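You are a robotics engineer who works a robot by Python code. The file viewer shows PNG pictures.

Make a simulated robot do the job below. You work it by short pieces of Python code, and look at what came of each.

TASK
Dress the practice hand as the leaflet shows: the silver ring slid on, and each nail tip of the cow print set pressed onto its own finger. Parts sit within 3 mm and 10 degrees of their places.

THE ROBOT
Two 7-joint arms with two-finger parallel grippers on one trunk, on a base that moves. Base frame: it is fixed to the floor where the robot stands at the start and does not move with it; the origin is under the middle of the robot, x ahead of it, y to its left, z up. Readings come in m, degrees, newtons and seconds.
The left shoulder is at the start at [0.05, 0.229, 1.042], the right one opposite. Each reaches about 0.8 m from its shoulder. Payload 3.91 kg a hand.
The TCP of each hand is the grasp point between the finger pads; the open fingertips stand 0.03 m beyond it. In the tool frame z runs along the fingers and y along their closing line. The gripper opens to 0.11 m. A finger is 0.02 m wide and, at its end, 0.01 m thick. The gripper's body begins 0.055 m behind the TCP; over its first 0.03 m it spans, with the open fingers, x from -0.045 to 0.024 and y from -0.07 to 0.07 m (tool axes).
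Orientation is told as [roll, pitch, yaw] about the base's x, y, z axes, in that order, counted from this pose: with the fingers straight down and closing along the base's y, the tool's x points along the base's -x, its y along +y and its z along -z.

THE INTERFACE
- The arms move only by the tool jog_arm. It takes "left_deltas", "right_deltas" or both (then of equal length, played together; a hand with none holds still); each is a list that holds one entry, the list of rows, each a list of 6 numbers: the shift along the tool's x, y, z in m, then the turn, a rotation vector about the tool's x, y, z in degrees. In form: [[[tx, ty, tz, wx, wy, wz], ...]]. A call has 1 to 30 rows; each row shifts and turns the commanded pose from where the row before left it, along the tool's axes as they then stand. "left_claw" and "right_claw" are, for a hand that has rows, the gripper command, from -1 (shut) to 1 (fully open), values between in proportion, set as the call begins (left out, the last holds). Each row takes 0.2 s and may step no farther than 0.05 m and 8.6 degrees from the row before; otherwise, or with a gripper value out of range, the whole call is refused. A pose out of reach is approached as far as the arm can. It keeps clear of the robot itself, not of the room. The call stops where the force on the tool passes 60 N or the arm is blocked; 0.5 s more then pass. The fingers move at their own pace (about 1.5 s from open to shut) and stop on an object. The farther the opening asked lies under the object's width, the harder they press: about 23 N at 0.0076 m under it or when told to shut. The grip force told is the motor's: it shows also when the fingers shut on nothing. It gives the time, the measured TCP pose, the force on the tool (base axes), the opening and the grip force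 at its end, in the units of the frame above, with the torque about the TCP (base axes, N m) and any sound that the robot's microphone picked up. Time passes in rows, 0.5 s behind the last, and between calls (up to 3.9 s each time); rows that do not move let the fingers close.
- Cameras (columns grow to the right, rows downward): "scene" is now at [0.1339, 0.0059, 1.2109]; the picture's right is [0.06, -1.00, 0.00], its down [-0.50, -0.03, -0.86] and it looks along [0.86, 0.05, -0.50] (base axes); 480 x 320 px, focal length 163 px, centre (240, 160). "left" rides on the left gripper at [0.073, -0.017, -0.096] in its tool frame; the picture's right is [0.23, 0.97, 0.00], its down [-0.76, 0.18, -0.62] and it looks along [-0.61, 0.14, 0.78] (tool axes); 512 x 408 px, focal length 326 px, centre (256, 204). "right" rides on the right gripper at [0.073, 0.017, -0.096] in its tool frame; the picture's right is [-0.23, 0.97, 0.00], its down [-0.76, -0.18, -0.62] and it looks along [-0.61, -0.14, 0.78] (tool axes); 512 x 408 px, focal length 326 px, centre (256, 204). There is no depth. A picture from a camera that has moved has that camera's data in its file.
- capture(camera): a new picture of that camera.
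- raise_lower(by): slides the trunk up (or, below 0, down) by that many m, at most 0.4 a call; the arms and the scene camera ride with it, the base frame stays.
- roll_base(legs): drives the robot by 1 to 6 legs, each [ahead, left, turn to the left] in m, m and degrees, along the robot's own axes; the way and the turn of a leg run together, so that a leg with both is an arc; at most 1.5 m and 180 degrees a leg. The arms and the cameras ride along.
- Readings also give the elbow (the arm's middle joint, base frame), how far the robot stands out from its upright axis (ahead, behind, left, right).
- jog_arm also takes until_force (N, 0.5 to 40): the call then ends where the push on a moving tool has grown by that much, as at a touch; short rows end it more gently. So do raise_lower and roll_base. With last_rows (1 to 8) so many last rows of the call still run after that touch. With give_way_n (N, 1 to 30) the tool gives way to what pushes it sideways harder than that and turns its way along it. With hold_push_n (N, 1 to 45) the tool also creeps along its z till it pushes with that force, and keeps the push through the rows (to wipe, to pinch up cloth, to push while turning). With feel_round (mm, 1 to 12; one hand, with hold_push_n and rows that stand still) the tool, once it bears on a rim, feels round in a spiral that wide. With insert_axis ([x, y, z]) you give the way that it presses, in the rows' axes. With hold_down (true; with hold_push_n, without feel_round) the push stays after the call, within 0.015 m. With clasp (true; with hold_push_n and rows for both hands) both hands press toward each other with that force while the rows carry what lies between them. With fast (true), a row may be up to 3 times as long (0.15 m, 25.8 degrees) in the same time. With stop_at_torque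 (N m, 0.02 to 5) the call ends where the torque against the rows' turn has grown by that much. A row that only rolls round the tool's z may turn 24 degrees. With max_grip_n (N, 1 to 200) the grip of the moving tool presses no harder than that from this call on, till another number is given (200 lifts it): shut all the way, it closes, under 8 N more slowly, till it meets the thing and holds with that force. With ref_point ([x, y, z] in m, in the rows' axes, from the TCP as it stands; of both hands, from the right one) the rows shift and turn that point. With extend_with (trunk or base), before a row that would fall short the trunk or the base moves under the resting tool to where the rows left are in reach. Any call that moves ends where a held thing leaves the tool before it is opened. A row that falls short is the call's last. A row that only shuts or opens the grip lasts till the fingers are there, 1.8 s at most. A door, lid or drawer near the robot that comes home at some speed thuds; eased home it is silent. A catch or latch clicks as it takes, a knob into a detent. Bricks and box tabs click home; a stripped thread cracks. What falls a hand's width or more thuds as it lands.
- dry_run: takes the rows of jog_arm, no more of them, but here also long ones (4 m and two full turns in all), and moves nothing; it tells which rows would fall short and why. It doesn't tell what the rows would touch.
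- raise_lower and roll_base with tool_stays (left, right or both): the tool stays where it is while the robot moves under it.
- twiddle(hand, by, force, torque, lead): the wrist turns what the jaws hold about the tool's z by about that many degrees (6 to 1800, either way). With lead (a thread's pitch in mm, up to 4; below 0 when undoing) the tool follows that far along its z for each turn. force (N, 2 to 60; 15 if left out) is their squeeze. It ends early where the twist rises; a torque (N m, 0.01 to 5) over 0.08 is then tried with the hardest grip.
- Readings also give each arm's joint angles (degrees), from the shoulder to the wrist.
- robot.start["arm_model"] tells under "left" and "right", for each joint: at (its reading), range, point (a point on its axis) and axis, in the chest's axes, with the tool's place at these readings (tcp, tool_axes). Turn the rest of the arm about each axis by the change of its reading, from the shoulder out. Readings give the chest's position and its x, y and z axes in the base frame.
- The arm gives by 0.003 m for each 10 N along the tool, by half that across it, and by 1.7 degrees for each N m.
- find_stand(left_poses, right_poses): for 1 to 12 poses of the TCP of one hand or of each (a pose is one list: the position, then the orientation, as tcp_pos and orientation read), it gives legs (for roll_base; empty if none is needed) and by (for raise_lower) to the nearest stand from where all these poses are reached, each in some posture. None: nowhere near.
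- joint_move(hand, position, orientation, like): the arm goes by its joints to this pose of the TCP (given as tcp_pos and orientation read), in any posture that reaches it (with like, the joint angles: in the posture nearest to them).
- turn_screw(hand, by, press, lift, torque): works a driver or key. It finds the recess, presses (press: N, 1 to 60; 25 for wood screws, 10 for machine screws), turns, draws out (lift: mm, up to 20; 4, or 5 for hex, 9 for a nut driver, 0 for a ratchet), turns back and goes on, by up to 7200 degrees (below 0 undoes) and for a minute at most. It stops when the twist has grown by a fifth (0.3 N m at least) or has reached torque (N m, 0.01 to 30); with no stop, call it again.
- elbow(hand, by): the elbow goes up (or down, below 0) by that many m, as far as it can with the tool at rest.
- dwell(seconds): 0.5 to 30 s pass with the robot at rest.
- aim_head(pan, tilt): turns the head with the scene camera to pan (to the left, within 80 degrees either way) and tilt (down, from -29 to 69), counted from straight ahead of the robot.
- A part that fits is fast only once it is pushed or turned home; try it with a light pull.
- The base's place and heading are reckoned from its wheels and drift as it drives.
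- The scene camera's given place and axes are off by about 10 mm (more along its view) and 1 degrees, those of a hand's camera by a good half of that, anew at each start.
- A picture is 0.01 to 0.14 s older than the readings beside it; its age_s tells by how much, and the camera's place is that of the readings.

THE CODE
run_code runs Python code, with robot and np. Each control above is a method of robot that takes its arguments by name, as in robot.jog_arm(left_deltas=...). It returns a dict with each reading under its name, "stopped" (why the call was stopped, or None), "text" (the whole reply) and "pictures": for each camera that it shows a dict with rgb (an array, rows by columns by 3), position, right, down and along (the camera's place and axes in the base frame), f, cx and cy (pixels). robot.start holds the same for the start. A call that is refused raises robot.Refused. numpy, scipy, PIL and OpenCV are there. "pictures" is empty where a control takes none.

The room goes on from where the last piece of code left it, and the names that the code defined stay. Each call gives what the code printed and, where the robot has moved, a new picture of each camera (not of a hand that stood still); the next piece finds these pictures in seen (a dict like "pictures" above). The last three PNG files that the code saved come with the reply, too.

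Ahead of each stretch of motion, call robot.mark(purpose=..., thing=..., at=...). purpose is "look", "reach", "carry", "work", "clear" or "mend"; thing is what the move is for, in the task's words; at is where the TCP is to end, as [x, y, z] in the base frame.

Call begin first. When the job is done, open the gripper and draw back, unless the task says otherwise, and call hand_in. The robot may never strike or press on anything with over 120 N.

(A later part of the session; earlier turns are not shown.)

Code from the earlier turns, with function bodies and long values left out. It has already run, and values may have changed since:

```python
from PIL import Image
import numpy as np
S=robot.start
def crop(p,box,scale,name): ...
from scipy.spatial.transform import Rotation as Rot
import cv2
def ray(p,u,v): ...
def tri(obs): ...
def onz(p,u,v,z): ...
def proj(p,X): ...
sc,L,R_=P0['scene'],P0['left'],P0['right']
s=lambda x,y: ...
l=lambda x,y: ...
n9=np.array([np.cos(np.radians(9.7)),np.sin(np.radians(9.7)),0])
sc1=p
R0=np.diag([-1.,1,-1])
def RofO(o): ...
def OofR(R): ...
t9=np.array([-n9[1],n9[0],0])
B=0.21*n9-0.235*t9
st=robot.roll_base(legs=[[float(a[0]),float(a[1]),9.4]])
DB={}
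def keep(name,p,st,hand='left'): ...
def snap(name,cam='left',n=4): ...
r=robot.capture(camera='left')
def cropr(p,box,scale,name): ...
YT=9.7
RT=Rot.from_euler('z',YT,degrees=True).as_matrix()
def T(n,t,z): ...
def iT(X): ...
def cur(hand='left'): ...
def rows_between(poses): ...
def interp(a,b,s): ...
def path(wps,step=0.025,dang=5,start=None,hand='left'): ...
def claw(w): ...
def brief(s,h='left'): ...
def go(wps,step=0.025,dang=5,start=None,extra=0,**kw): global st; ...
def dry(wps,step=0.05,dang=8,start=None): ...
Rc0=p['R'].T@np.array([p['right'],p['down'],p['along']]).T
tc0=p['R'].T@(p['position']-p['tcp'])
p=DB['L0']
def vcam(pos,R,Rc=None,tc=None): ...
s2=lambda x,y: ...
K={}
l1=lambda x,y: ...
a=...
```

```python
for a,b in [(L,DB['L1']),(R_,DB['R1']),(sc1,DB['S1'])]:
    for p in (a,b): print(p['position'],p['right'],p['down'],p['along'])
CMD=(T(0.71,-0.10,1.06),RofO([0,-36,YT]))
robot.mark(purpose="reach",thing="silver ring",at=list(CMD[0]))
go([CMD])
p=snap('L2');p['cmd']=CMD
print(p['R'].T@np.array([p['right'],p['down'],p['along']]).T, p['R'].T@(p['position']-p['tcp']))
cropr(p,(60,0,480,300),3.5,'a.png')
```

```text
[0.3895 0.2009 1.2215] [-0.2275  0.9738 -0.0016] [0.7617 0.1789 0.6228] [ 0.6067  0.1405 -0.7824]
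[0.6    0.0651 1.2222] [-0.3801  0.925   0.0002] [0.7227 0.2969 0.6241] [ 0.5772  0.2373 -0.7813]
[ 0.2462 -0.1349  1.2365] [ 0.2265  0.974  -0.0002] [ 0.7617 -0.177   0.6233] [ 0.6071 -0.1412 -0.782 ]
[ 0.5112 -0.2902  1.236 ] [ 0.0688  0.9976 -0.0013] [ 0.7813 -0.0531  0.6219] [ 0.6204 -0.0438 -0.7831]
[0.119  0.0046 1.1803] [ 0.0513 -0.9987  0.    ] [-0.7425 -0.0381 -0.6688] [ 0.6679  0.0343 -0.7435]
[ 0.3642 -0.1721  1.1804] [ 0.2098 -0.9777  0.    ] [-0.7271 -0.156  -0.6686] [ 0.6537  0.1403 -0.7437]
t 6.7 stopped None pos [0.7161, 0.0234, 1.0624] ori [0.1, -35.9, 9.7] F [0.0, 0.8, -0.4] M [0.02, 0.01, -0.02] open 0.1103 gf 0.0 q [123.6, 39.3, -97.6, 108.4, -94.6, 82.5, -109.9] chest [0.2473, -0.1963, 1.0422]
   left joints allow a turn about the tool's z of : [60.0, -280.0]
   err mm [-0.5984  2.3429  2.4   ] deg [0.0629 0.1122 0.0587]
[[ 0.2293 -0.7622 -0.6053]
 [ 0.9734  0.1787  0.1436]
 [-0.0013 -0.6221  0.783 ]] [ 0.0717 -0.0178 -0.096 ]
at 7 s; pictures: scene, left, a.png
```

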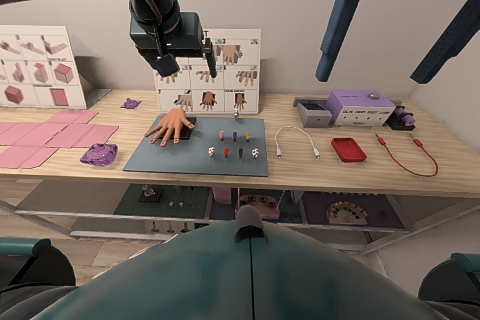

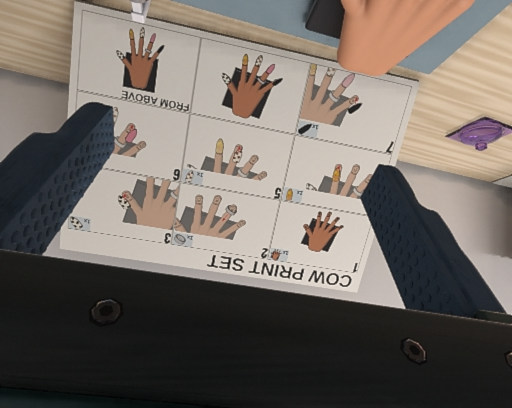

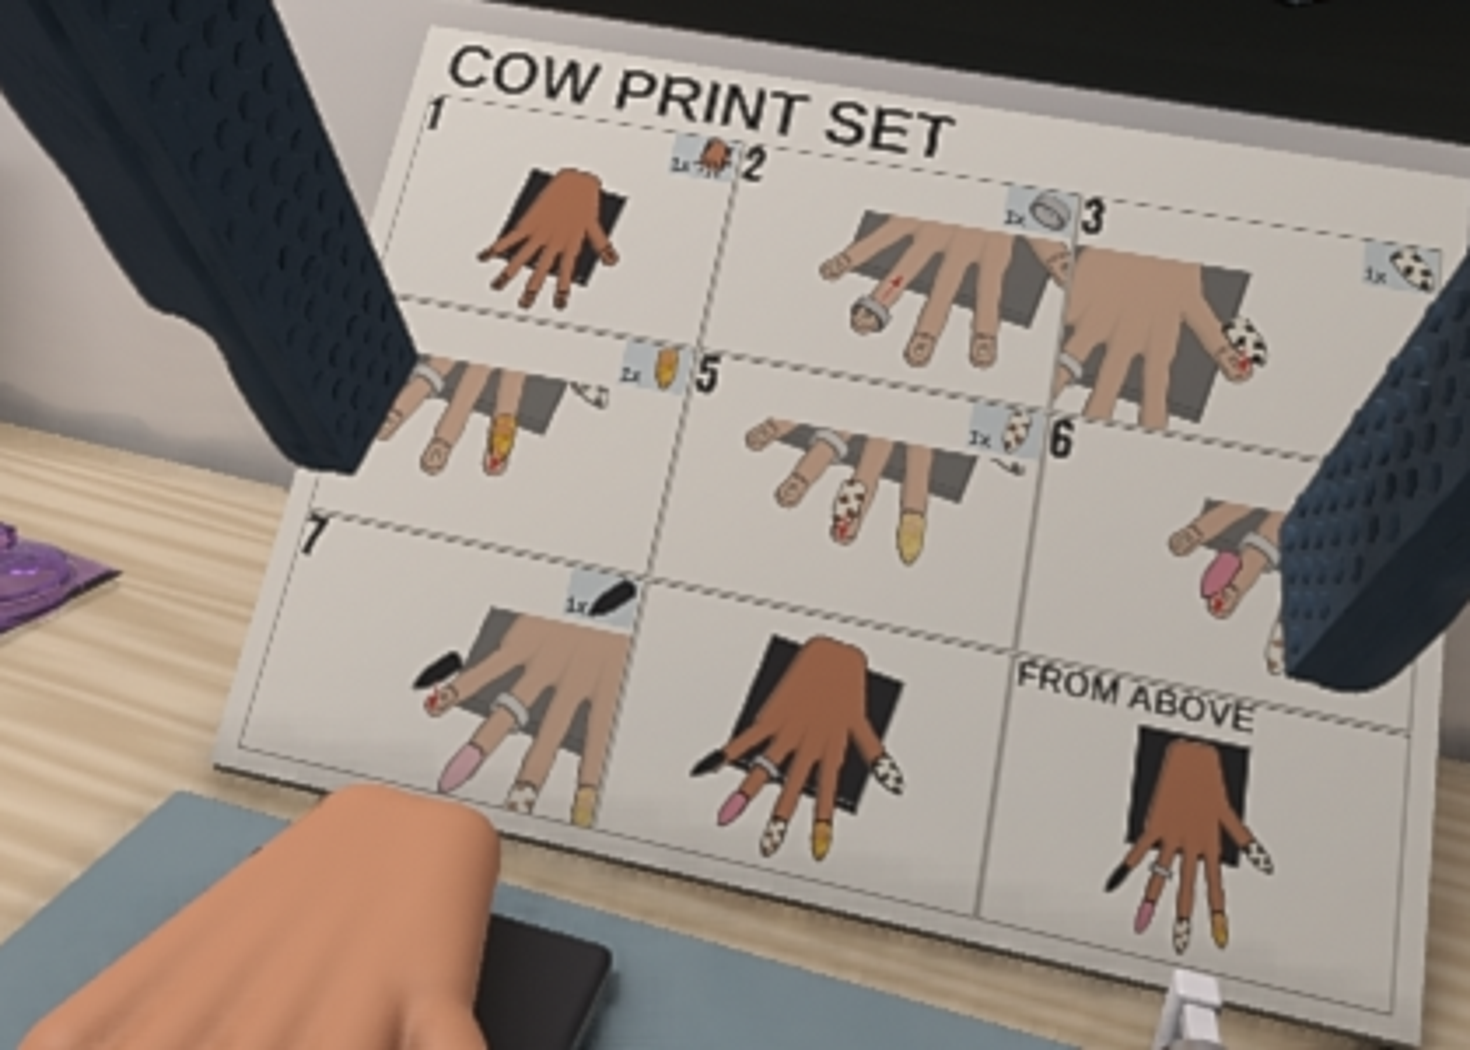

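```python
p=DB['L2']
cropr(p,(100,0,190,105),11,'a.png')
cropr(p,(60,130,290,255),6,'b.png')
cropr(p,(210,45,370,145),9,'c.png')
```

```text
at 7 s; pictures: a.png, b.png, c.png
```

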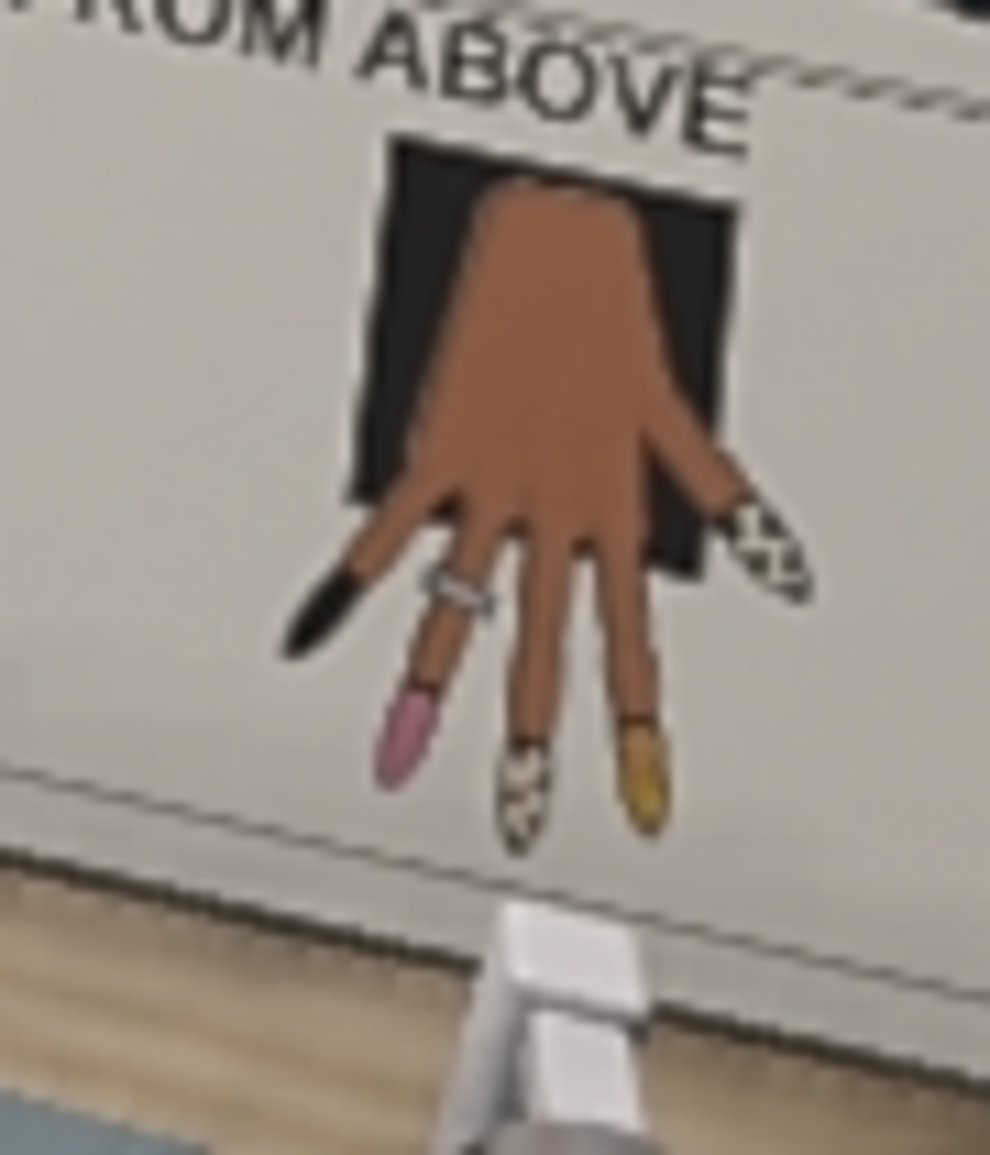

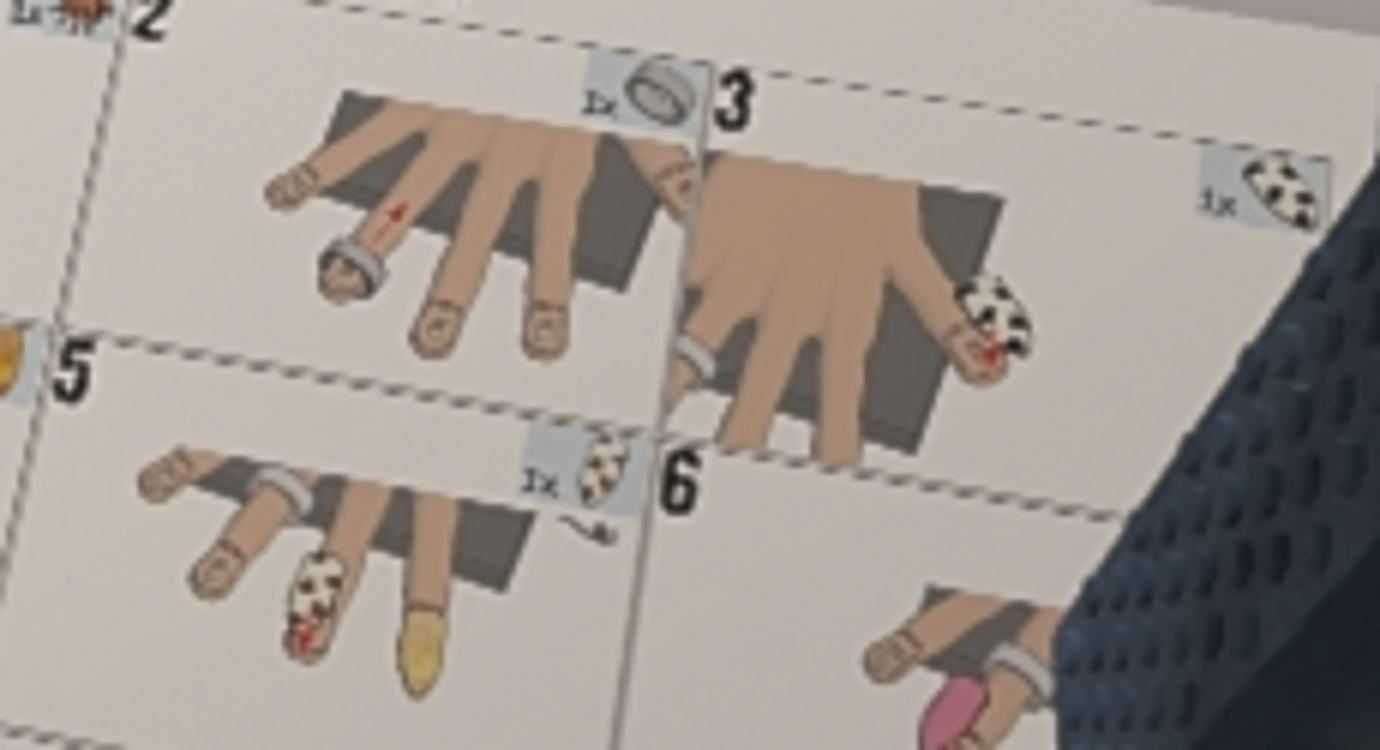

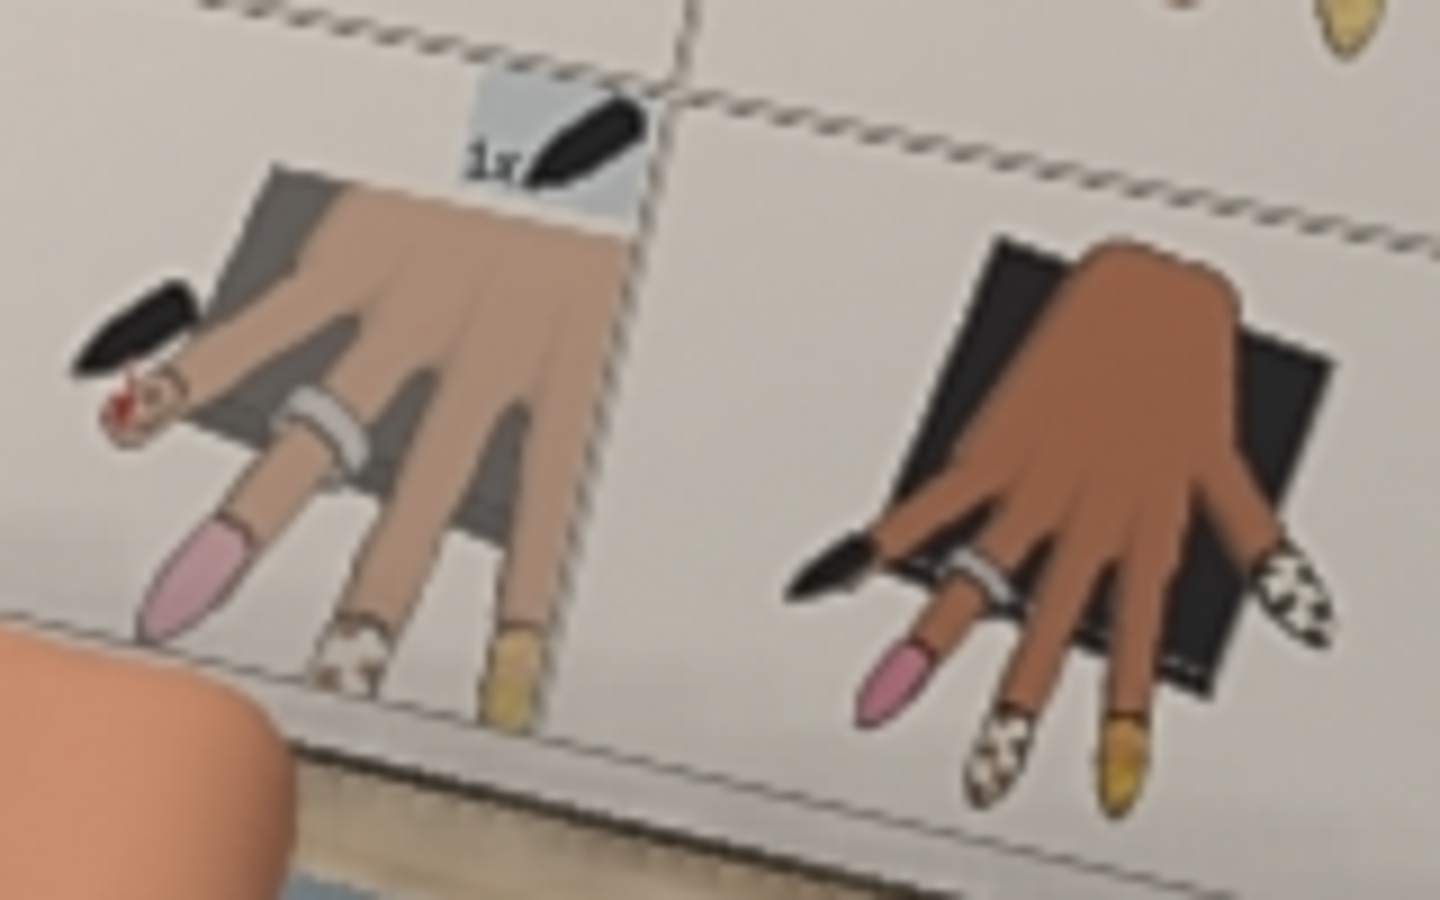

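```python
new=(T(0.765,-0.17,0.975),RofO([0,-12,YT]))
c=vcam(*new);print(iT(c['position']),{k:proj(c,v).round().tolist() for k,v in K.items()})
robot.mark(purpose="reach",thing="silver ring",at=list(new[0]))
go([new],start=CMD);CMD=new
p=snap('L3');p['cmd']=CMD
print(p['R'].T@np.array([p['right'],p['down'],p['along']]).T, p['R'].T@(p['position']-p['tcp']))
crop(p,(0,0,512,300),3,'a.png')
```

```text
[ 0.6738 -0.1859  1.0554] {'TL': [473.0, 493.0], 'TR': [64.0, 467.0], 'BR': [125.0, 154.0], 'ring': [210.0, 156.0], 'ringbase': [214.0, 131.0], 'pinky': [684.0, 65.0], 'ringf': [715.0, -7.0], 'mid': [679.0, -55.0], 'idx': [587.0, -45.0], 'thumb': [428.0, 84.0], 'BL': [502.0, 217.0]}
t 8.2 stopped None pos [0.7832, -0.0376, 0.9768] ori [-0.2, -12.0, 9.9] F [-0.2, 0.1, -0.4] M [0.0, 0.01, 0.02] open 0.1103 gf 0.0 q [109.9, 18.7, -98.3, 76.0, -81.3, 86.4, -122.7] chest [0.247, -0.1962, 1.0422]
   left joints allow a turn about the tool's z of : [50.0, -300.0]
   err mm [0.4937 1.0752 1.8   ] deg [-0.1928 -0.0333  0.1584]
[[ 0.2294 -0.7615 -0.6063]
 [ 0.9734  0.1789  0.1436]
 [-0.0008 -0.623   0.7823]] [ 0.0742 -0.018  -0.0961]
at 8 s; pictures: scene, left, a.png
```

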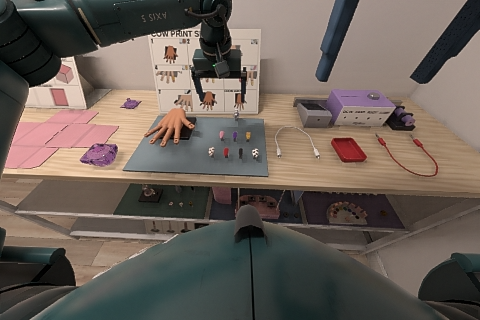

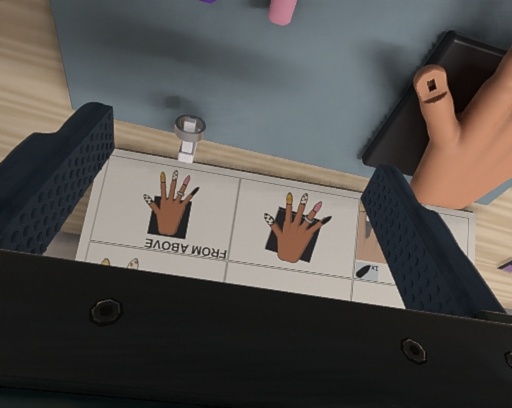

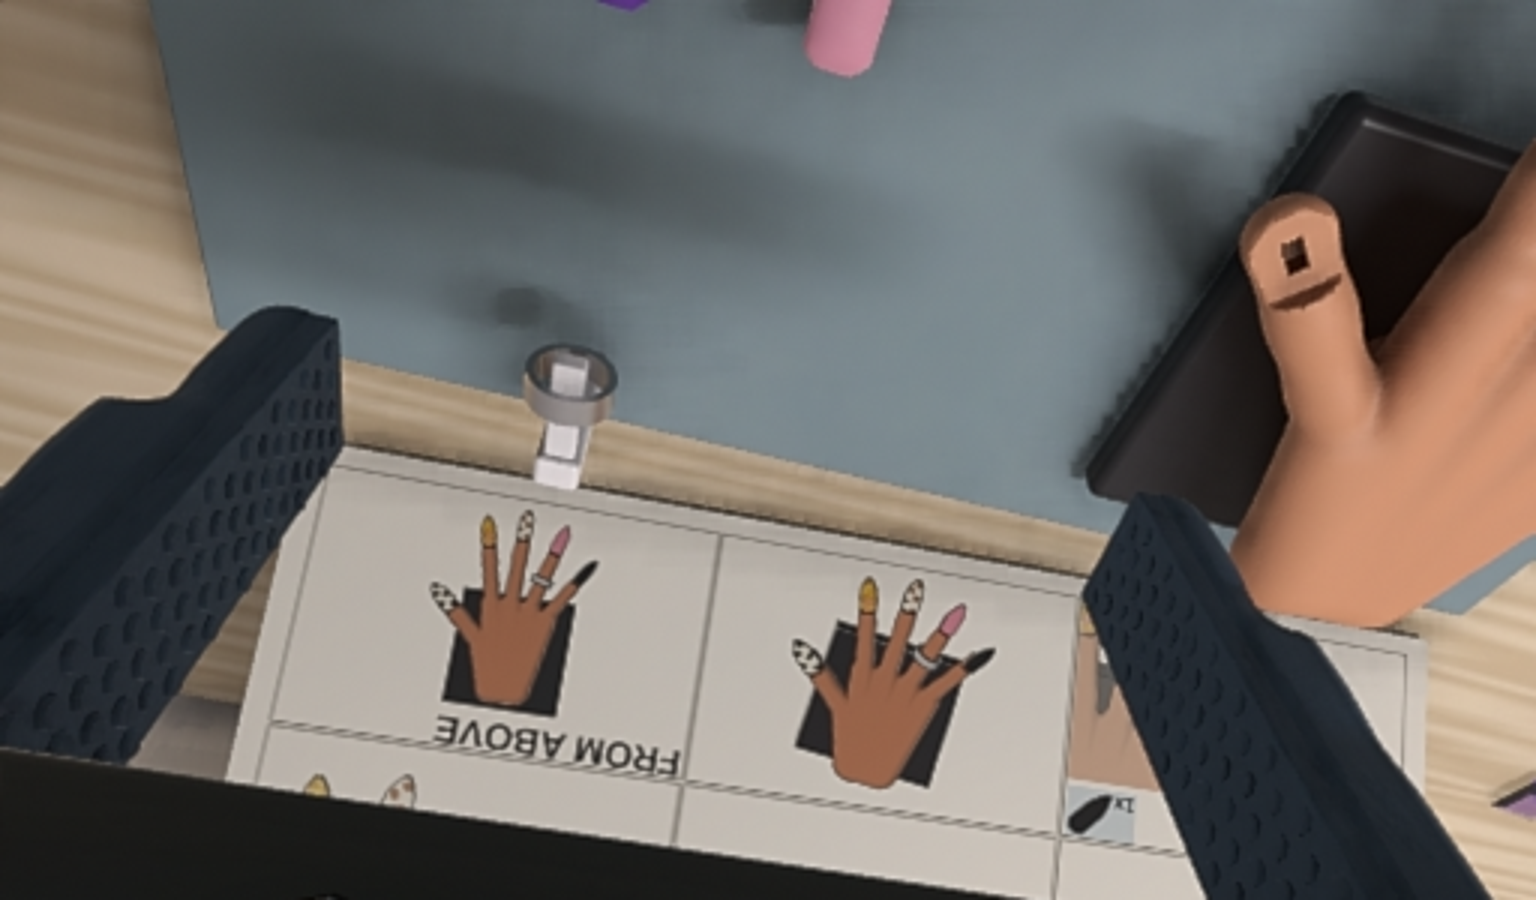

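```python
from scipy.optimize import least_squares
from scipy.ndimage import map_coordinates,gaussian_filter
f3=lambda x,y:(x/3,y/3); f2=lambda x,y:(60+(1470-x)/3.5,(1050-y)/3.5); f1=lambda x,y:(40+(1400-x)/5,160+(700-y)/5)
H23,_=cv2.findHomography(np.array([f2(1391,1012),f2(977,915),f2(1015,652),f2(1410,735),f2(239,745)]),np.array([f3(321,463),f3(720,536),f3(683,783),f3(271,722),f3(1406,654)]))
H21,_=cv2.findHomography(np.array([f2(977,915),f2(1015,652),f2(239,745),f2(648,579),f2(308,510)]),np.array([f1(941,576),f1(1012,299),f1(88,443),f1(541,237),f1(103,180)]))
def gray(p,sg=0.7): return gaussian_filter(p['rgb'].astype(float).mean(2),sg)
def samp(g,uv): return map_coordinates(g,[uv[...,1]-.5,uv[...,0]-.5],order=1,mode='nearest')
def Happ(H,uv):
    q=np.concatenate([uv,np.ones(uv.shape[:-1]+(1,))],-1)@H.T;return q[...,:2]/q[...,2:]
def match(a,b,H,uv,r=7):
    ga,gb=gray(DB[a]),gray(DB[b])
    g=np.stack(np.meshgrid(np.arange(-r,r+.1,.5),np.arange(-r,r+.1,.5)),-1).reshape(-1,2)+np.array(uv)
    A=samp(ga,g);A=(A-A.mean())/A.std();w=Happ(H,g)
    def res(d):
        Bv=samp(gb,w+d);return (Bv-Bv.mean())/(Bv.std()+1e-6)-A
    best=min(((res(np.array([i,j]))**2).mean(),i,j) for i in np.arange(-3,3.1,1) for j in np.arange(-3,3.1,1))
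    o=least_squares(lambda d:res(d-10),np.array(best[1:])+10.01,diff_step=3e-3)
    return Happ(H,np.array(uv,float))+o.x-10,1-(o.fun**2).mean()/2
LP=[f2(*a) for a in [(977,915),(1015,652),(1410,735),(239,745),(648,579),(1142,732),(1248,750),(1257,856),(1118,878),(1160,872),(1218,930),(1145,918),(773,638),(900,682),(888,773),(708,763),(733,808),(821,840),(765,768),(610,598),(438,670),(492,610),(512,706),(460,768),(315,535),(1045,680),(1110,690),(1170,703),(1235,716),(435,458),(498,455),(843,525),(910,540)]]
OBS={}
for i,uv in enumerate(LP):
    o={'L2':np.array(uv)}
    for b,H in (('L3',H23),('L1',H21)):
        w,c=match('L2',b,H,uv)
        if c>0.93:o[b]=w
        print(i,b,(w-Happ(H,np.array(uv))).round(2),round(c,3),end=' | ')
    print()
    if len(o)>1:OBS['lf%d'%i]=o
crop(DB['L3'],(160,100,220,170),16,'a.png')
crop(DB['L3'],(400,55,470,125),16,'b.png')
crop(DB['L1'],(185,90,235,140),20,'c.png')
```

```text
0 L3 [0.08 0.7 ] 0.97 | 0 L1 [-0.04  0.48] 0.931 | 
1 L3 [-0.3   0.45] 0.951 | 1 L1 [-0.11  0.17] 0.932 | 
2 L3 [-0.48 -0.18] 0.938 | 2 L1 [ 5.67 -9.29] 0.458 | 
3 L3 [0.03 0.71] 0.947 | 3 L1 [-0.1  -0.08] 0.921 | 
4 L3 [1.33 1.16] 0.993 | 4 L1 [-0.11  0.1 ] 0.984 | 
5 L3 [-0.18  0.1 ] 0.997 | 5 L1 [0.02 0.21] 0.997 | 
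6 L3 [-0.18  0.02] 0.998 | 6 L1 [ 0.66 -0.17] 0.124 | 
7 L3 [0.79 0.17] 0.994 | 7 L1 [-0.26 -1.21] 0.344 | 
8 L3 [0.52 0.3 ] 0.997 | 8 L1 [0.1  0.63] 0.992 | 
9 L3 [0.62 0.26] 0.991 | 9 L1 [0.73 0.65] 0.773 | 
10 L3 [1.17 0.68] 0.992 | 10 L1 [-2.31  0.97] 0.639 | 
11 L3 [0.74 0.73] 0.994 | 11 L1 [-0.29 -8.4 ] 0.454 | 
12 L3 [0.35 0.81] 0.999 | 12 L1 [-0.19  0.05] 0.999 | 
13 L3 [-0.12  0.44] 0.999 | 13 L1 [-0.1   0.04] 0.999 | 
14 L3 [-0.09  0.24] 0.995 | 14 L1 [-0.16  0.24] 0.989 | 
15 L3 [-0.11  0.41] 0.999 | 15 L1 [-0.36  0.21] 0.993 | 
16 L3 [-0.35  0.45] 0.996 | 16 L1 [-0.22  0.14] 0.99 | 
17 L3 [-0.31  0.4 ] 0.995 | 17 L1 [-0.15  0.31] 0.982 | 
18 L3 [-0.12  0.37] 0.995 | 18 L1 [-0.28  0.25] 0.979 | 
19 L3 [1.41 1.07] 0.995 | 19 L1 [-0.11  0.08] 0.994 | 
20 L3 [-2.47 -5.3 ] 0.244 | 20 L1 [ 0.02 -0.09] 0.994 | 
21 L3 [-0.86 -2.22] 0.214 | 21 L1 [-0.04 -0.02] 0.997 | 
22 L3 [4.11 3.41] 0.264 | 22 L1 [-0.13  0.05] 0.986 | 
23 L3 [-0.38  2.77] 0.233 | 23 L1 [-0.27  0.08] 0.982 | 
24 L3 [-3.77 -4.05] 0.447 | 24 L1 [0.5  0.08] 0.984 | 
25 L3 [-0.19  0.35] 0.949 | 25 L1 [-0.03  0.22] 0.929 | 
26 L3 [-0.43  0.11] 0.976 | 26 L1 [-0.08  0.15] 0.95 | 
27 L3 [-0.45  0.08] 0.946 | 27 L1 [0.05 0.34] 0.898 | 
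28 L3 [-0.46 -0.03] 0.961 | 28 L1 [-0.21 -0.05] 0.028 | 
29 L3 [-4.12  5.29] 0.385 | 29 L1 [0.54 0.18] 0.996 | 
30 L3 [ 3.83 -9.36] 0.365 | 30 L1 [ 0.49 -1.45] 0.894 | 
31 L3 [ 1.4  -2.68] 0.389 | 31 L1 [ 0.16 -1.35] 0.683 | 
32 L3 [-0.58 -0.07] 0.178 | 32 L1 [ 0.11 -3.29] 0.686 |
at 8 s; pictures: a.png, b.png, c.png
```

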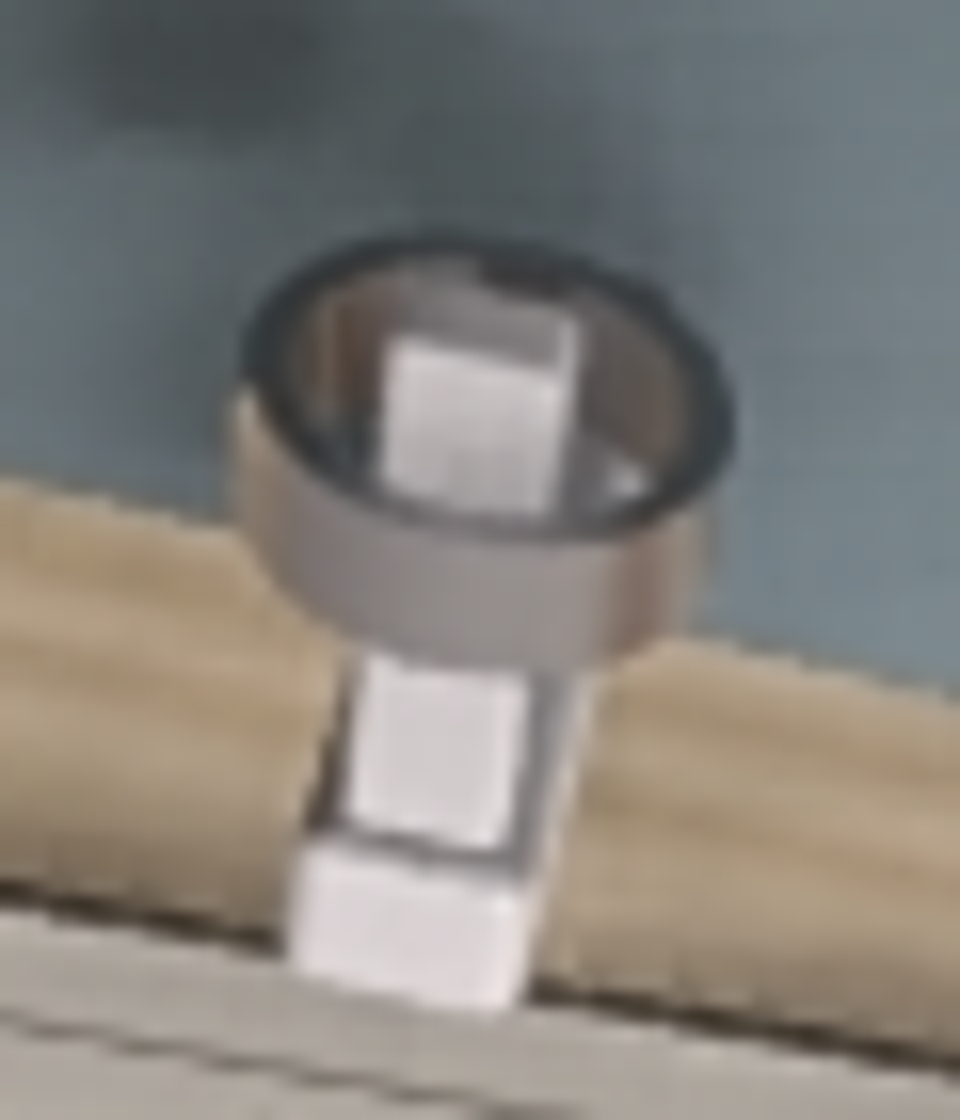

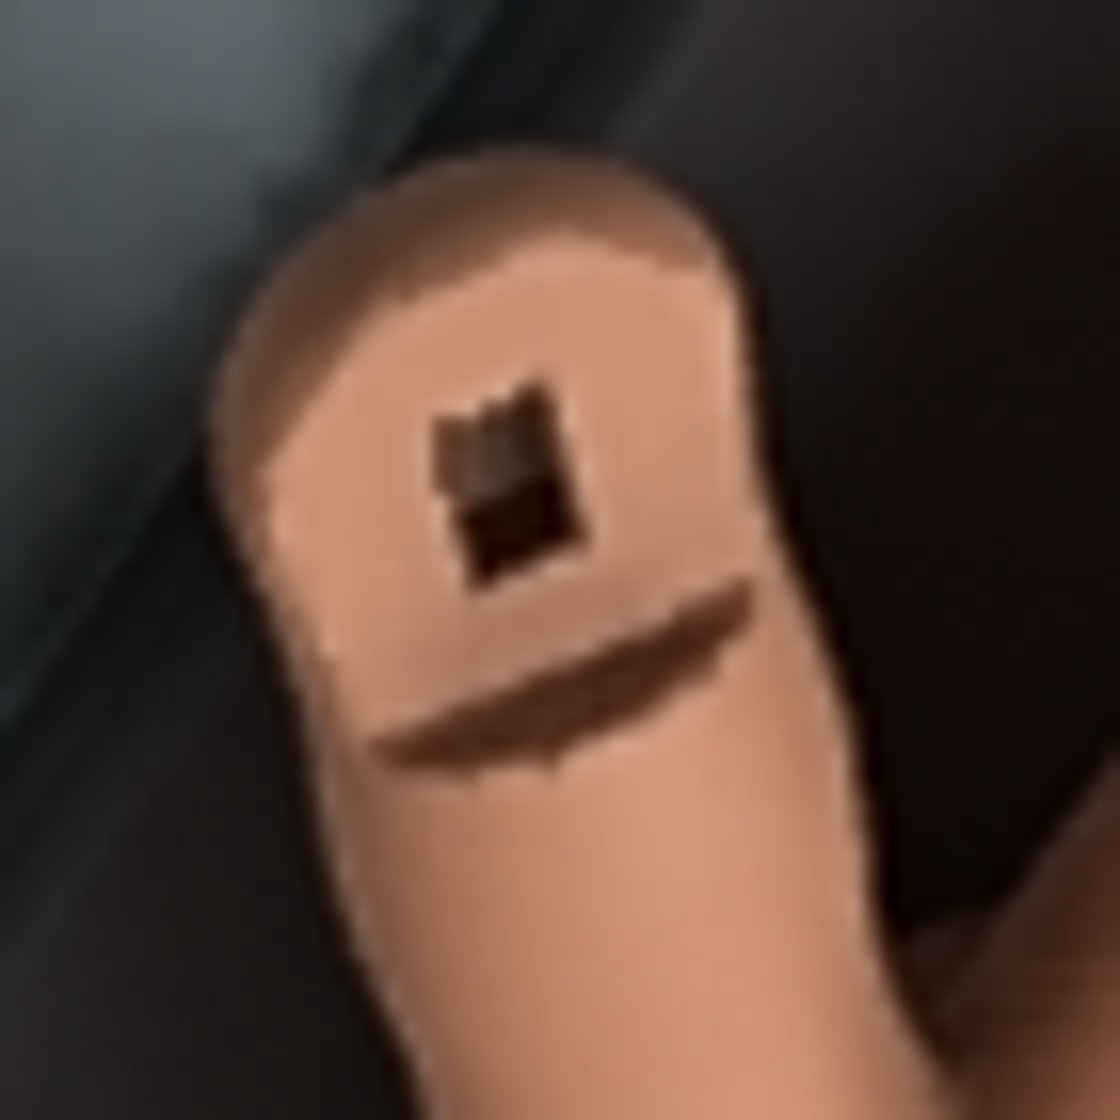

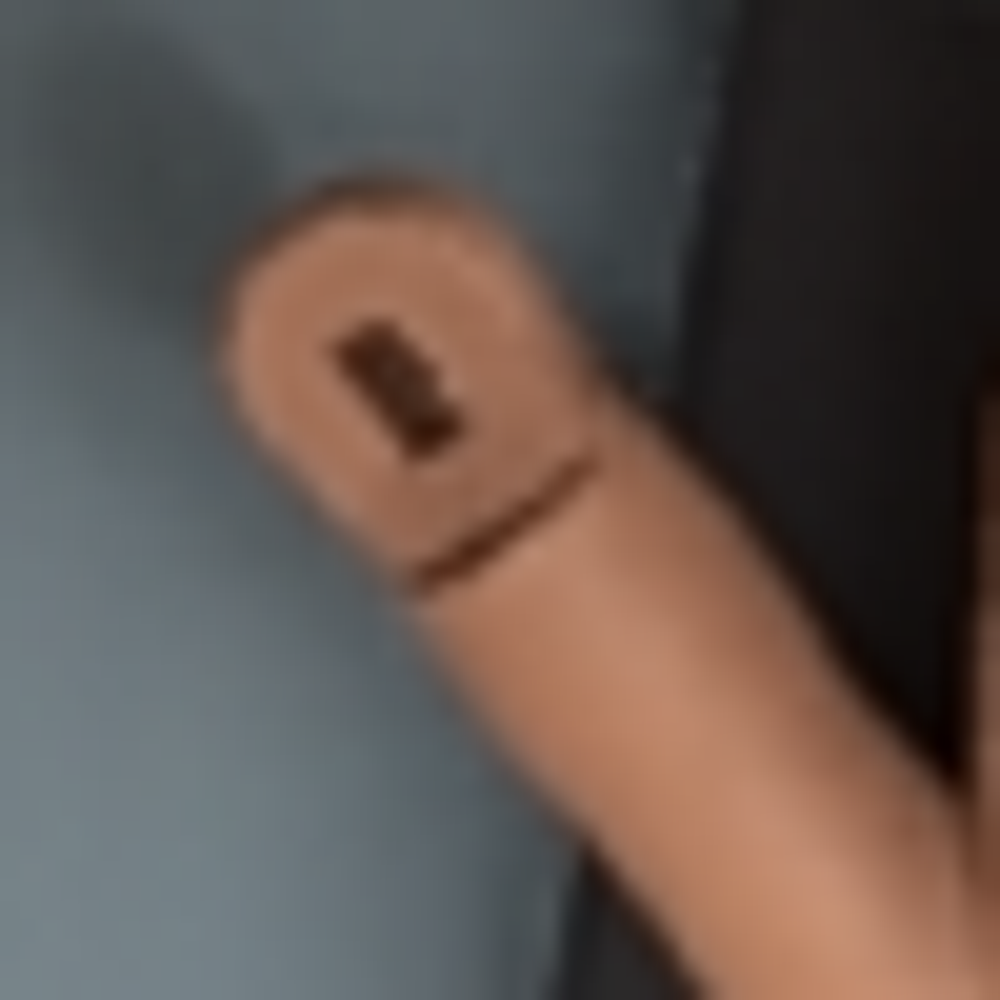

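```python
AM=S['arm_model']['left']
def fk(q):
    R=np.eye(3);t=np.zeros(3)
    for i in range(7):
        a=np.array(AM['axis'][i]);a/=np.linalg.norm(a);pt=np.array(AM['point'][i])
        Ri=Rot.from_rotvec(a*np.radians(q[i]-AM['at'][i])).as_matrix()
        t=t+R@(pt-Ri@pt);R=R@Ri
    Rch=Rot.from_euler('z',9.17,degrees=True).as_matrix()
    return np.array([0.2471,-0.1962,1.0422])+Rch@(R@np.array(AM['tcp'])+t),Rch@R@np.array(AM['tool_axes']).T
def camR(p): 
    return Rot.from_matrix(np.array([p['right'],p['down'],p['along']]).T).as_matrix()
def nominal():
    ks=[k for k in DB if k[0]=='L']
    return Rot.from_matrix([DB[k]['R'].T@camR(DB[k]) for k in ks]).mean().as_matrix(),np.array([0.0727,-0.0172,-0.0962])
RcN,tcN=nominal()
def toolpose(p):
    R2=camR(p)@RcN.T;R=Rot.from_matrix([p['R'],R2]).mean().as_matrix()
    return (p['tcp']+p['position']-R@tcN)/2,R
for k in ['L1','L2','L3']:
    p=DB[k];a=toolpose(p);b=fk(p['q']);print(k,(p['tcp']-a[0])*1e3,'fk',(b[0]-a[0])*1e3,Rot.from_matrix(b[1]@a[1].T).as_rotvec(degrees=True),'cmd',(p['cmd'][0]-a[0])*1e3 if 'cmd' in p else None)
OBS['thumb']={'L3':np.array([400+508/16,55+484/16]),'L1':np.array([185+398/20,90+389/20])}
OBS['thumbsA']={'L3':np.array([400+362/16,55+745/16]),'L1':np.array([185+408/20,90+592/20])}
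OBS['thumbsB']={'L3':np.array([400+760/16,55+574/16]),'L1':np.array([185+598/20,90+450/20])}
g2=lambda x,y:np.array([100+(990-x)/11,(1155-y)/11]); g3=lambda x,y:np.array([160+x/16,100+y/16])
OBS['postBL']={'L2':g2(501,902),'L3':g3(520,1012)}
OBS['postBR']={'L2':g2(635,922),'L3':g3(283,968)}
OBS['postFL']={'L2':g2(514,980),'L3':g3(533,885)}
OBS['postFR']={'L2':g2(650,1012),'L3':g3(300,835)}
SIG={}
GR=[] # gripper features: (name, side, opening or None, uv)
def BA(verbose=True,fitf=False):
    global Rc,tc,CAM,PTS,TP,GP,FF
    views=sorted({v for o in OBS.values() for v in o});names=[n for n in OBS if len(OBS[n])>1]
    tp={v:toolpose(DB[v]) for v in views}
    X0=np.array([tri([(vcam(*tp[v],RcN,tcN),*uv) for v,uv in OBS[n].items()])[0] for n in names])
    gn=sorted({g[0] for g in GR});G0=np.array([GINIT[n] for n in gn]).reshape(-1,3)
    vi=np.array([views.index(v) for n in names for v in OBS[n]]);pi=np.array([i for i,n in enumerate(names) for v in OBS[n]])
    UV=np.array([OBS[n][v] for n in names for v in OBS[n]]);SG=np.array([SIG.get(n,0.2 if n[:2]=='lf' else 0.4) for n in names for v in OBS[n]])
    P=np.array([tp[v][0] for v in views]);RR=np.array([tp[v][1] for v in views]);nv=len(views)
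    def unpack(x):
        Rc=Rot.from_rotvec(x[:3],degrees=True).as_matrix()@RcN;tc=tcN+x[3:6]/1e3;f=326.3+x[6]
        d=x[7:7+6*nv].reshape(nv,6);Pv=P+d[:,:3]/1e3;Rv=Rot.from_rotvec(d[:,3:],degrees=True).as_matrix()@RR
        X=X0+x[7+6*nv:7+6*nv+X0.size].reshape(-1,3)/1e3;G=G0+x[7+6*nv+X0.size:].reshape(-1,3)/1e3
        return Rc,tc,f,d,Pv,Rv,X,G
    def res(x):
        Rc,tc,f,d,Pv,Rv,X,G=unpack(x)
        q=(np.einsum('nij,ni->nj',Rv[vi],X[pi]-Pv[vi])-tc)@Rc
        r=[((q[:,:2]/q[:,2:]*f+[256,204]-UV)/SG[:,None]).ravel()]
        for n,side,op,uv in GR:
            g=G[gn.index(n)].copy();g[1]=side*(g[1]+(op or 0)/2);q=(g-tc)@Rc
            r.append((q[:2]/q[2]*f+[256,204]-uv)/0.5)
        if 'tipN' in gn:
            a,b=G[gn.index('tipN')],G[gn.index('tipF')]
            r.append(np.array([(a[0]+b[0])/0.001,a[1]/0.0007,b[1]/0.0007,(a[2]-b[2])/0.0005,(a[2]-0.03)/0.003]))
        r+=[x[:3]/0.5,x[3:6]/4,[x[6]/(3 if fitf else 0.01)],d[:,:3].ravel()/0.5,d[:,3:].ravel()/0.08]
        return np.concatenate(r)
    o=least_squares(res,np.zeros(7+6*nv+X0.size+G0.size),loss='soft_l1',f_scale=2)
    Rc,tc,FF,d,Pv,Rv,X,G=unpack(o.x);sd=np.sqrt(np.diag(np.linalg.pinv(o.jac.T@o.jac)))
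    TP={v:(Pv[i],Rv[i]) for i,v in enumerate(views)};PTS=dict(zip(names,X));GP=dict(zip(gn,G))
    e=o.fun[:UV.size].reshape(-1,2)*SG[:,None]
    print('mount',o.x[:7].round(2),'sd',sd[:7].round(2),'rms px',e.std().round(3),'cost',round(o.cost,1))
    if verbose:
        for i,v in enumerate(views):print(v,d[i].round(2))
        for i,n in enumerate(names):
            if n[:2] not in('lf','au'):print(n,iT(X[i]),sd[7+6*nv+3*i:][:3].round(2),np.abs(e[pi==i]).max().round(2))
        print(GP,(o.fun[UV.size:UV.size+2*len(GR)]*.5).round(1))
def cam(k):
    c=vcam(*(TP[k] if k in TP else toolpose(DB[k])),Rc,tc);c['rgb']=DB[k]['rgb'];c['f']=FF;return c
GINIT={'tipN':[0.008,0,0.03],'tipF':[-0.008,0,0.03],'screw':[0.024,0.03,-0.06]}
BA()
def multi(items,name,cols=2):
    ims=[]
    for p,box,sc_ in items:
        im=Image.fromarray(p['rgb']).crop(box);ims.append(im.resize((int(im.width*sc_),int(im.height*sc_)),Image.BICUBIC))
    w=max(i.width for i in ims);h=max(i.height for i in ims)
    M=Image.new('RGB',(w*cols,h*((len(ims)+cols-1)//cols)))
    for i,im in enumerate(ims):M.paste(im,(w*(i%cols),h*(i//cols)))
    M.save(name)
def bright(p,g=0.55): return {'rgb':(255*(p['rgb']/255.)**g).astype(np.uint8)}
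b=bright(DB['L2'])
multi([(b,(70,95,140,165),9),(b,(345,150,415,220),9),(b,(70,275,140,345),9),(b,(380,315,450,385),9)],'a.png')
```

```text
L1 [-0.0904 -0.6546 -0.7389] fk [-0.8215 -0.7414  1.0273] [-0.0397 -0.0185  0.0544] cmd None
L2 [-0.471   0.1788 -0.1634] fk [-0.8292 -1.3792 -0.557 ] [-0.0286  0.1173  0.0998] cmd [ 0.1274 -2.1641 -2.5634]
L3 [0.6938 0.4605 0.2309] fk [-0.1625  0.3456  0.7321] [0.0758 0.0993 0.0874] cmd [ 0.2001 -0.6147 -1.5691]
mount [ 0.02  0.42 -0.14 -0.86 -0.1   1.1   0.  ] sd [0.17 0.29 0.21 1.44 4.   1.48 0.01] rms px 0.08 cost 6.9
L1 [-0.14  0.02  0.   -0.01  0.    0.01]
L2 [ 0.01 -0.3   0.03 -0.05 -0.04  0.01]
L3 [ 0.13  0.29 -0.03  0.04  0.05 -0.04]
thumb [ 0.7583 -0.062   0.8581] [1.96 4.08 1.83] 0.06
thumbsA [ 0.7705 -0.0599  0.8572] [1.97 4.08 1.86] 0.21
thumbsB [ 0.7591 -0.0503  0.8584] [1.97 4.08 1.83] 0.06
postBL [ 0.8656 -0.2047  0.8604] [2.69 4.07 2.66] 0.17
postBR [ 0.8679 -0.2167  0.8591] [2.83 4.08 2.8 ] 0.52
postFL [ 0.8572 -0.2048  0.8602] [2.59 4.07 2.61] 0.04
postFR [ 0.8583 -0.2164  0.8592] [2.7  4.08 2.72] 0.34
{} []
at 8 s; pictures: a.png
```

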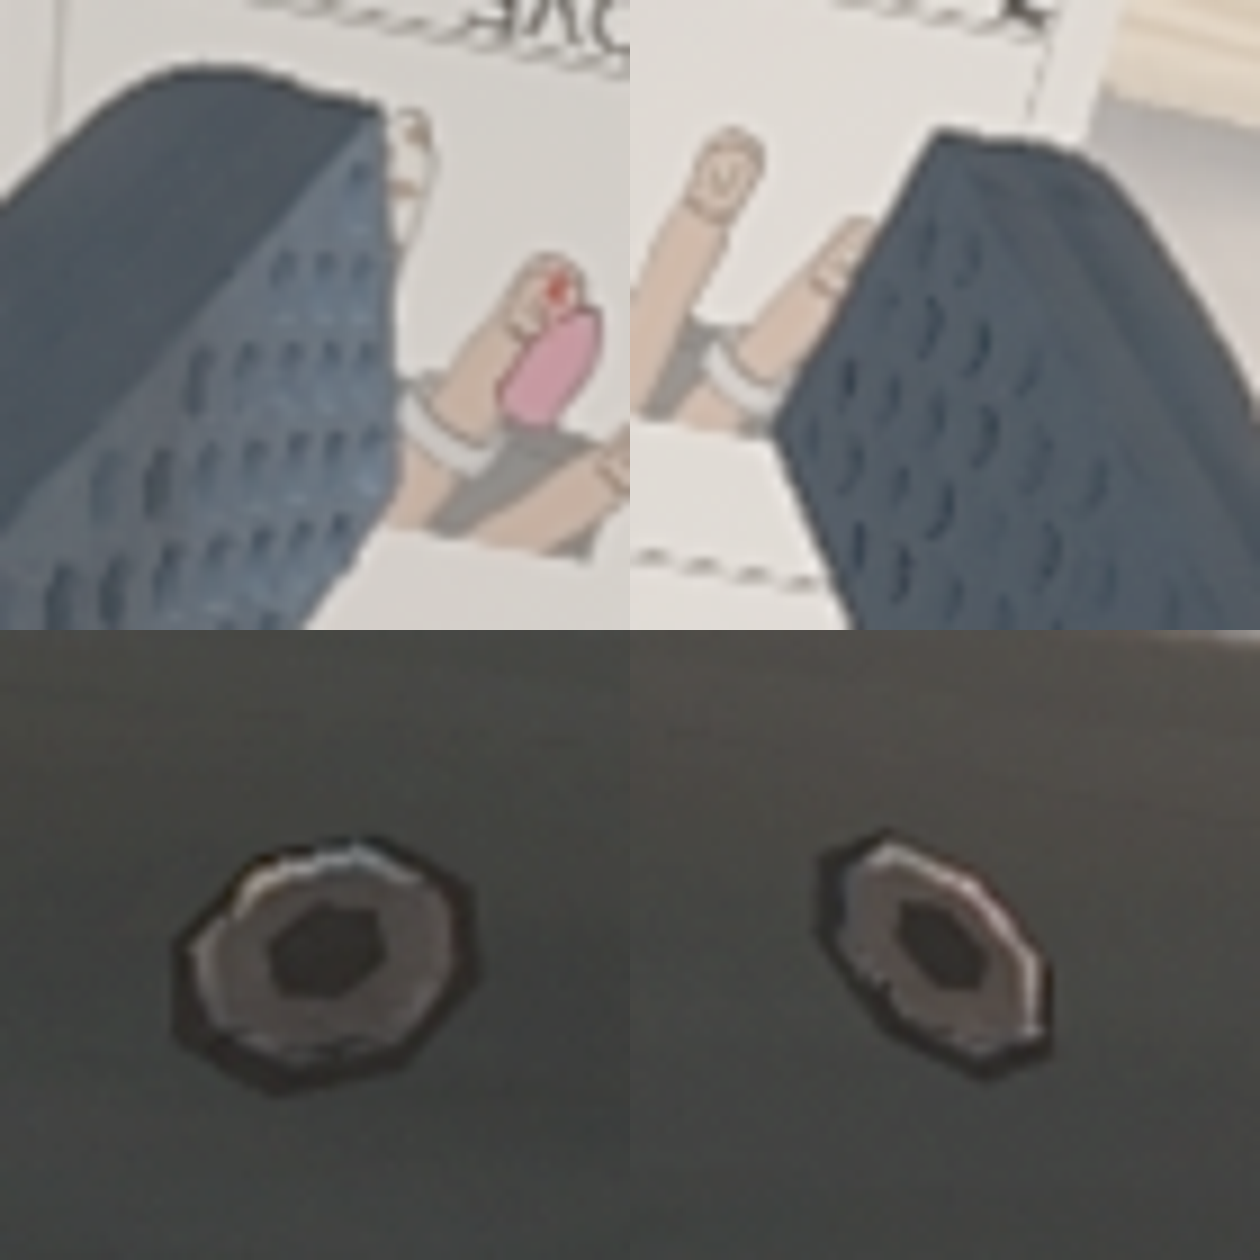

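```python
GR=[('tipN',-1,0.1103,np.array([70+381/9,95+104/9])),('tipF',-1,0.1103,np.array([70+396/9,95+490/9])),('tipN',1,0.1103,np.array([345+308/9,150+128/9])),('tipF',1,0.1103,np.array([345+144/9,150+432/9]))]
OBS['matBL']={'L1':np.array([170+850/6,10+1137/6]),'L2':np.array(f2(179,790))}
OBS['lfBLc']={'L1':np.array(f1(60,463)),'L2':np.array(f2(213,766)),'L3':np.array(f3(1425,638))}
BA()
c3=cam('L3')
for z in (0.845,0.85,0.855):
    print(z,[iT(onz(c3,*g3(*a),z)) for a in [(243,365),(737,425),(390,338),(565,368),(347,822),(508,850)]])
print([iT(PTS[k]) for k in ['lf0','lf1','lf3','lf29','lfBLc']])
```

```text
mount [ 0.04  0.28 -0.07 -3.56  4.11  1.86  0.  ] sd [0.14 0.26 0.11 0.87 0.44 1.39 0.01] rms px 0.105 cost 17.9
L1 [-0.12  0.15  0.12 -0.03 -0.03  0.02]
L2 [ 0.07 -0.65 -0.35 -0.02  0.03  0.05]
L3 [ 0.05  0.43  0.22  0.04  0.01 -0.09]
thumb [ 0.7616 -0.0581  0.8588] [1.24 0.77 1.7 ] 0.02
thumbsA [ 0.7738 -0.056   0.8579] [1.26 0.79 1.71] 0.24
thumbsB [ 0.7625 -0.0464  0.8591] [1.24 0.79 1.69] 0.09
postBL [ 0.8678 -0.2006  0.862 ] [2.43 0.76 2.51] 0.18
postBR [ 0.8699 -0.2126  0.8608] [2.6  0.8  2.65] 0.5
postFL [ 0.8594 -0.2006  0.8618] [2.31 0.75 2.46] 0.02
postFR [ 0.8604 -0.2122  0.8609] [2.44 0.79 2.57] 0.31
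matBL [0.8955 0.1227 0.8071] [2.43 2.16 3.01] 0.38
{'tipF': array([-0.0092,  0.0004,  0.0268]), 'tipN': array([0.0096, 0.0004, 0.0269])} [ 0.1  0.2 -0.  -0.   0.1 -0.2 -0.1 -0. ]
0.845 [array([ 0.845 , -0.2189,  0.845 ]), array([ 0.8422, -0.1949,  0.845 ]), array([ 0.8415, -0.212 ,  0.845 ]), array([ 0.841 , -0.2035,  0.845 ]), array([ 0.8734, -0.2123,  0.845 ]), array([ 0.8731, -0.2038,  0.845 ])]
0.85 [array([ 0.841, -0.218,  0.85 ]), array([ 0.8383, -0.1946,  0.85  ]), array([ 0.8376, -0.2112,  0.85  ]), array([ 0.8371, -0.203 ,  0.85  ]), array([ 0.8688, -0.2116,  0.85  ]), array([ 0.8684, -0.2033,  0.85  ])]
0.855 [array([ 0.8371, -0.2172,  0.855 ]), array([ 0.8344, -0.1943,  0.855 ]), array([ 0.8337, -0.2105,  0.855 ]), array([ 0.8333, -0.2025,  0.855 ]), array([ 0.8641, -0.2109,  0.855 ]), array([ 0.8638, -0.2027,  0.855 ])]
[array([ 0.9243, -0.1543,  0.8139]), array([ 0.9679, -0.1528,  0.8886]), array([0.9173, 0.1146, 0.8125]), array([0.9742, 0.0721, 0.9131]), array([0.9133, 0.123 , 0.8044])]
at 8 s; pictures: none, as the robot has not moved
```

```python
from PIL import ImageDraw
def rect(c,O,ex,ey,w,h,ppm):
    # O = centre; ex right, ey down; w,h mm
    xs=(np.arange(int(w*ppm))+.5)/ppm-w/2;ys=(np.arange(int(h*ppm))+.5)/ppm-h/2
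    X=O+xs[None,:,None]*ex/1e3+ys[:,None,None]*ey/1e3
    uv=proj(c,X)-.5
    return cv2.remap(c['rgb'],uv[...,0].astype(np.float32),uv[...,1].astype(np.float32),cv2.INTER_CUBIC)
def rectT(c,n0,t0,z,w,h,ppm,grid=10):
    im=Image.fromarray(rect(c,T(n0,t0,z),T(0,-1,0),T(-1,0,0),w,h,ppm));d=ImageDraw.Draw(im,'RGBA')
    if grid:
        for t in np.arange(np.ceil((t0*1e3-w/2)/grid)*grid,t0*1e3+w/2,grid):
            x=(t0*1e3-t+w/2)*ppm;d.line([x,0,x,im.height],fill=(0,255,255,70));d.text((x+2,2),'%g'%t,fill=(255,255,0))
        for n in np.arange(np.ceil((n0*1e3-h/2)/grid)*grid,n0*1e3+h/2,grid):
            y=(n0*1e3-n+h/2)*ppm;d.line([0,y,im.width,y],fill=(0,255,255,70));d.text((2,y+2),'%g'%n,fill=(255,255,0))
    return im
rectT(cam('L1'),0.745,0.01,0.856,180,180,6).save('a.png')
def leafplane():
    X=np.array([v for k,v in PTS.items() if k[:2]=='lf' and k!='lfBLc']);m=X.mean(0);nrm=np.linalg.svd(X-m)[2][2];nrm*=np.sign(nrm[2])
    ex=np.cross([0,0,1],nrm);ex/=np.linalg.norm(ex);ey=np.cross(ex,nrm);return m,nrm,ex,ey
m,nrm,ex,ey=leafplane();print(iT(nrm),iT(ex),iT(ey))
O=PTS['lf9']+ex*0.008-ey*0.012
Image.fromarray(np.hstack([rect(cam(k),O,ex,ey,66,80,11) for k in('L3','L2')])).save('b.png')
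```

```text
[-0.8699 -0.0221  0.4928] [ 0.0253 -0.9997  0.    ] [-0.4926 -0.0125 -0.8702]
at 8 s; pictures: a.png, b.png
```

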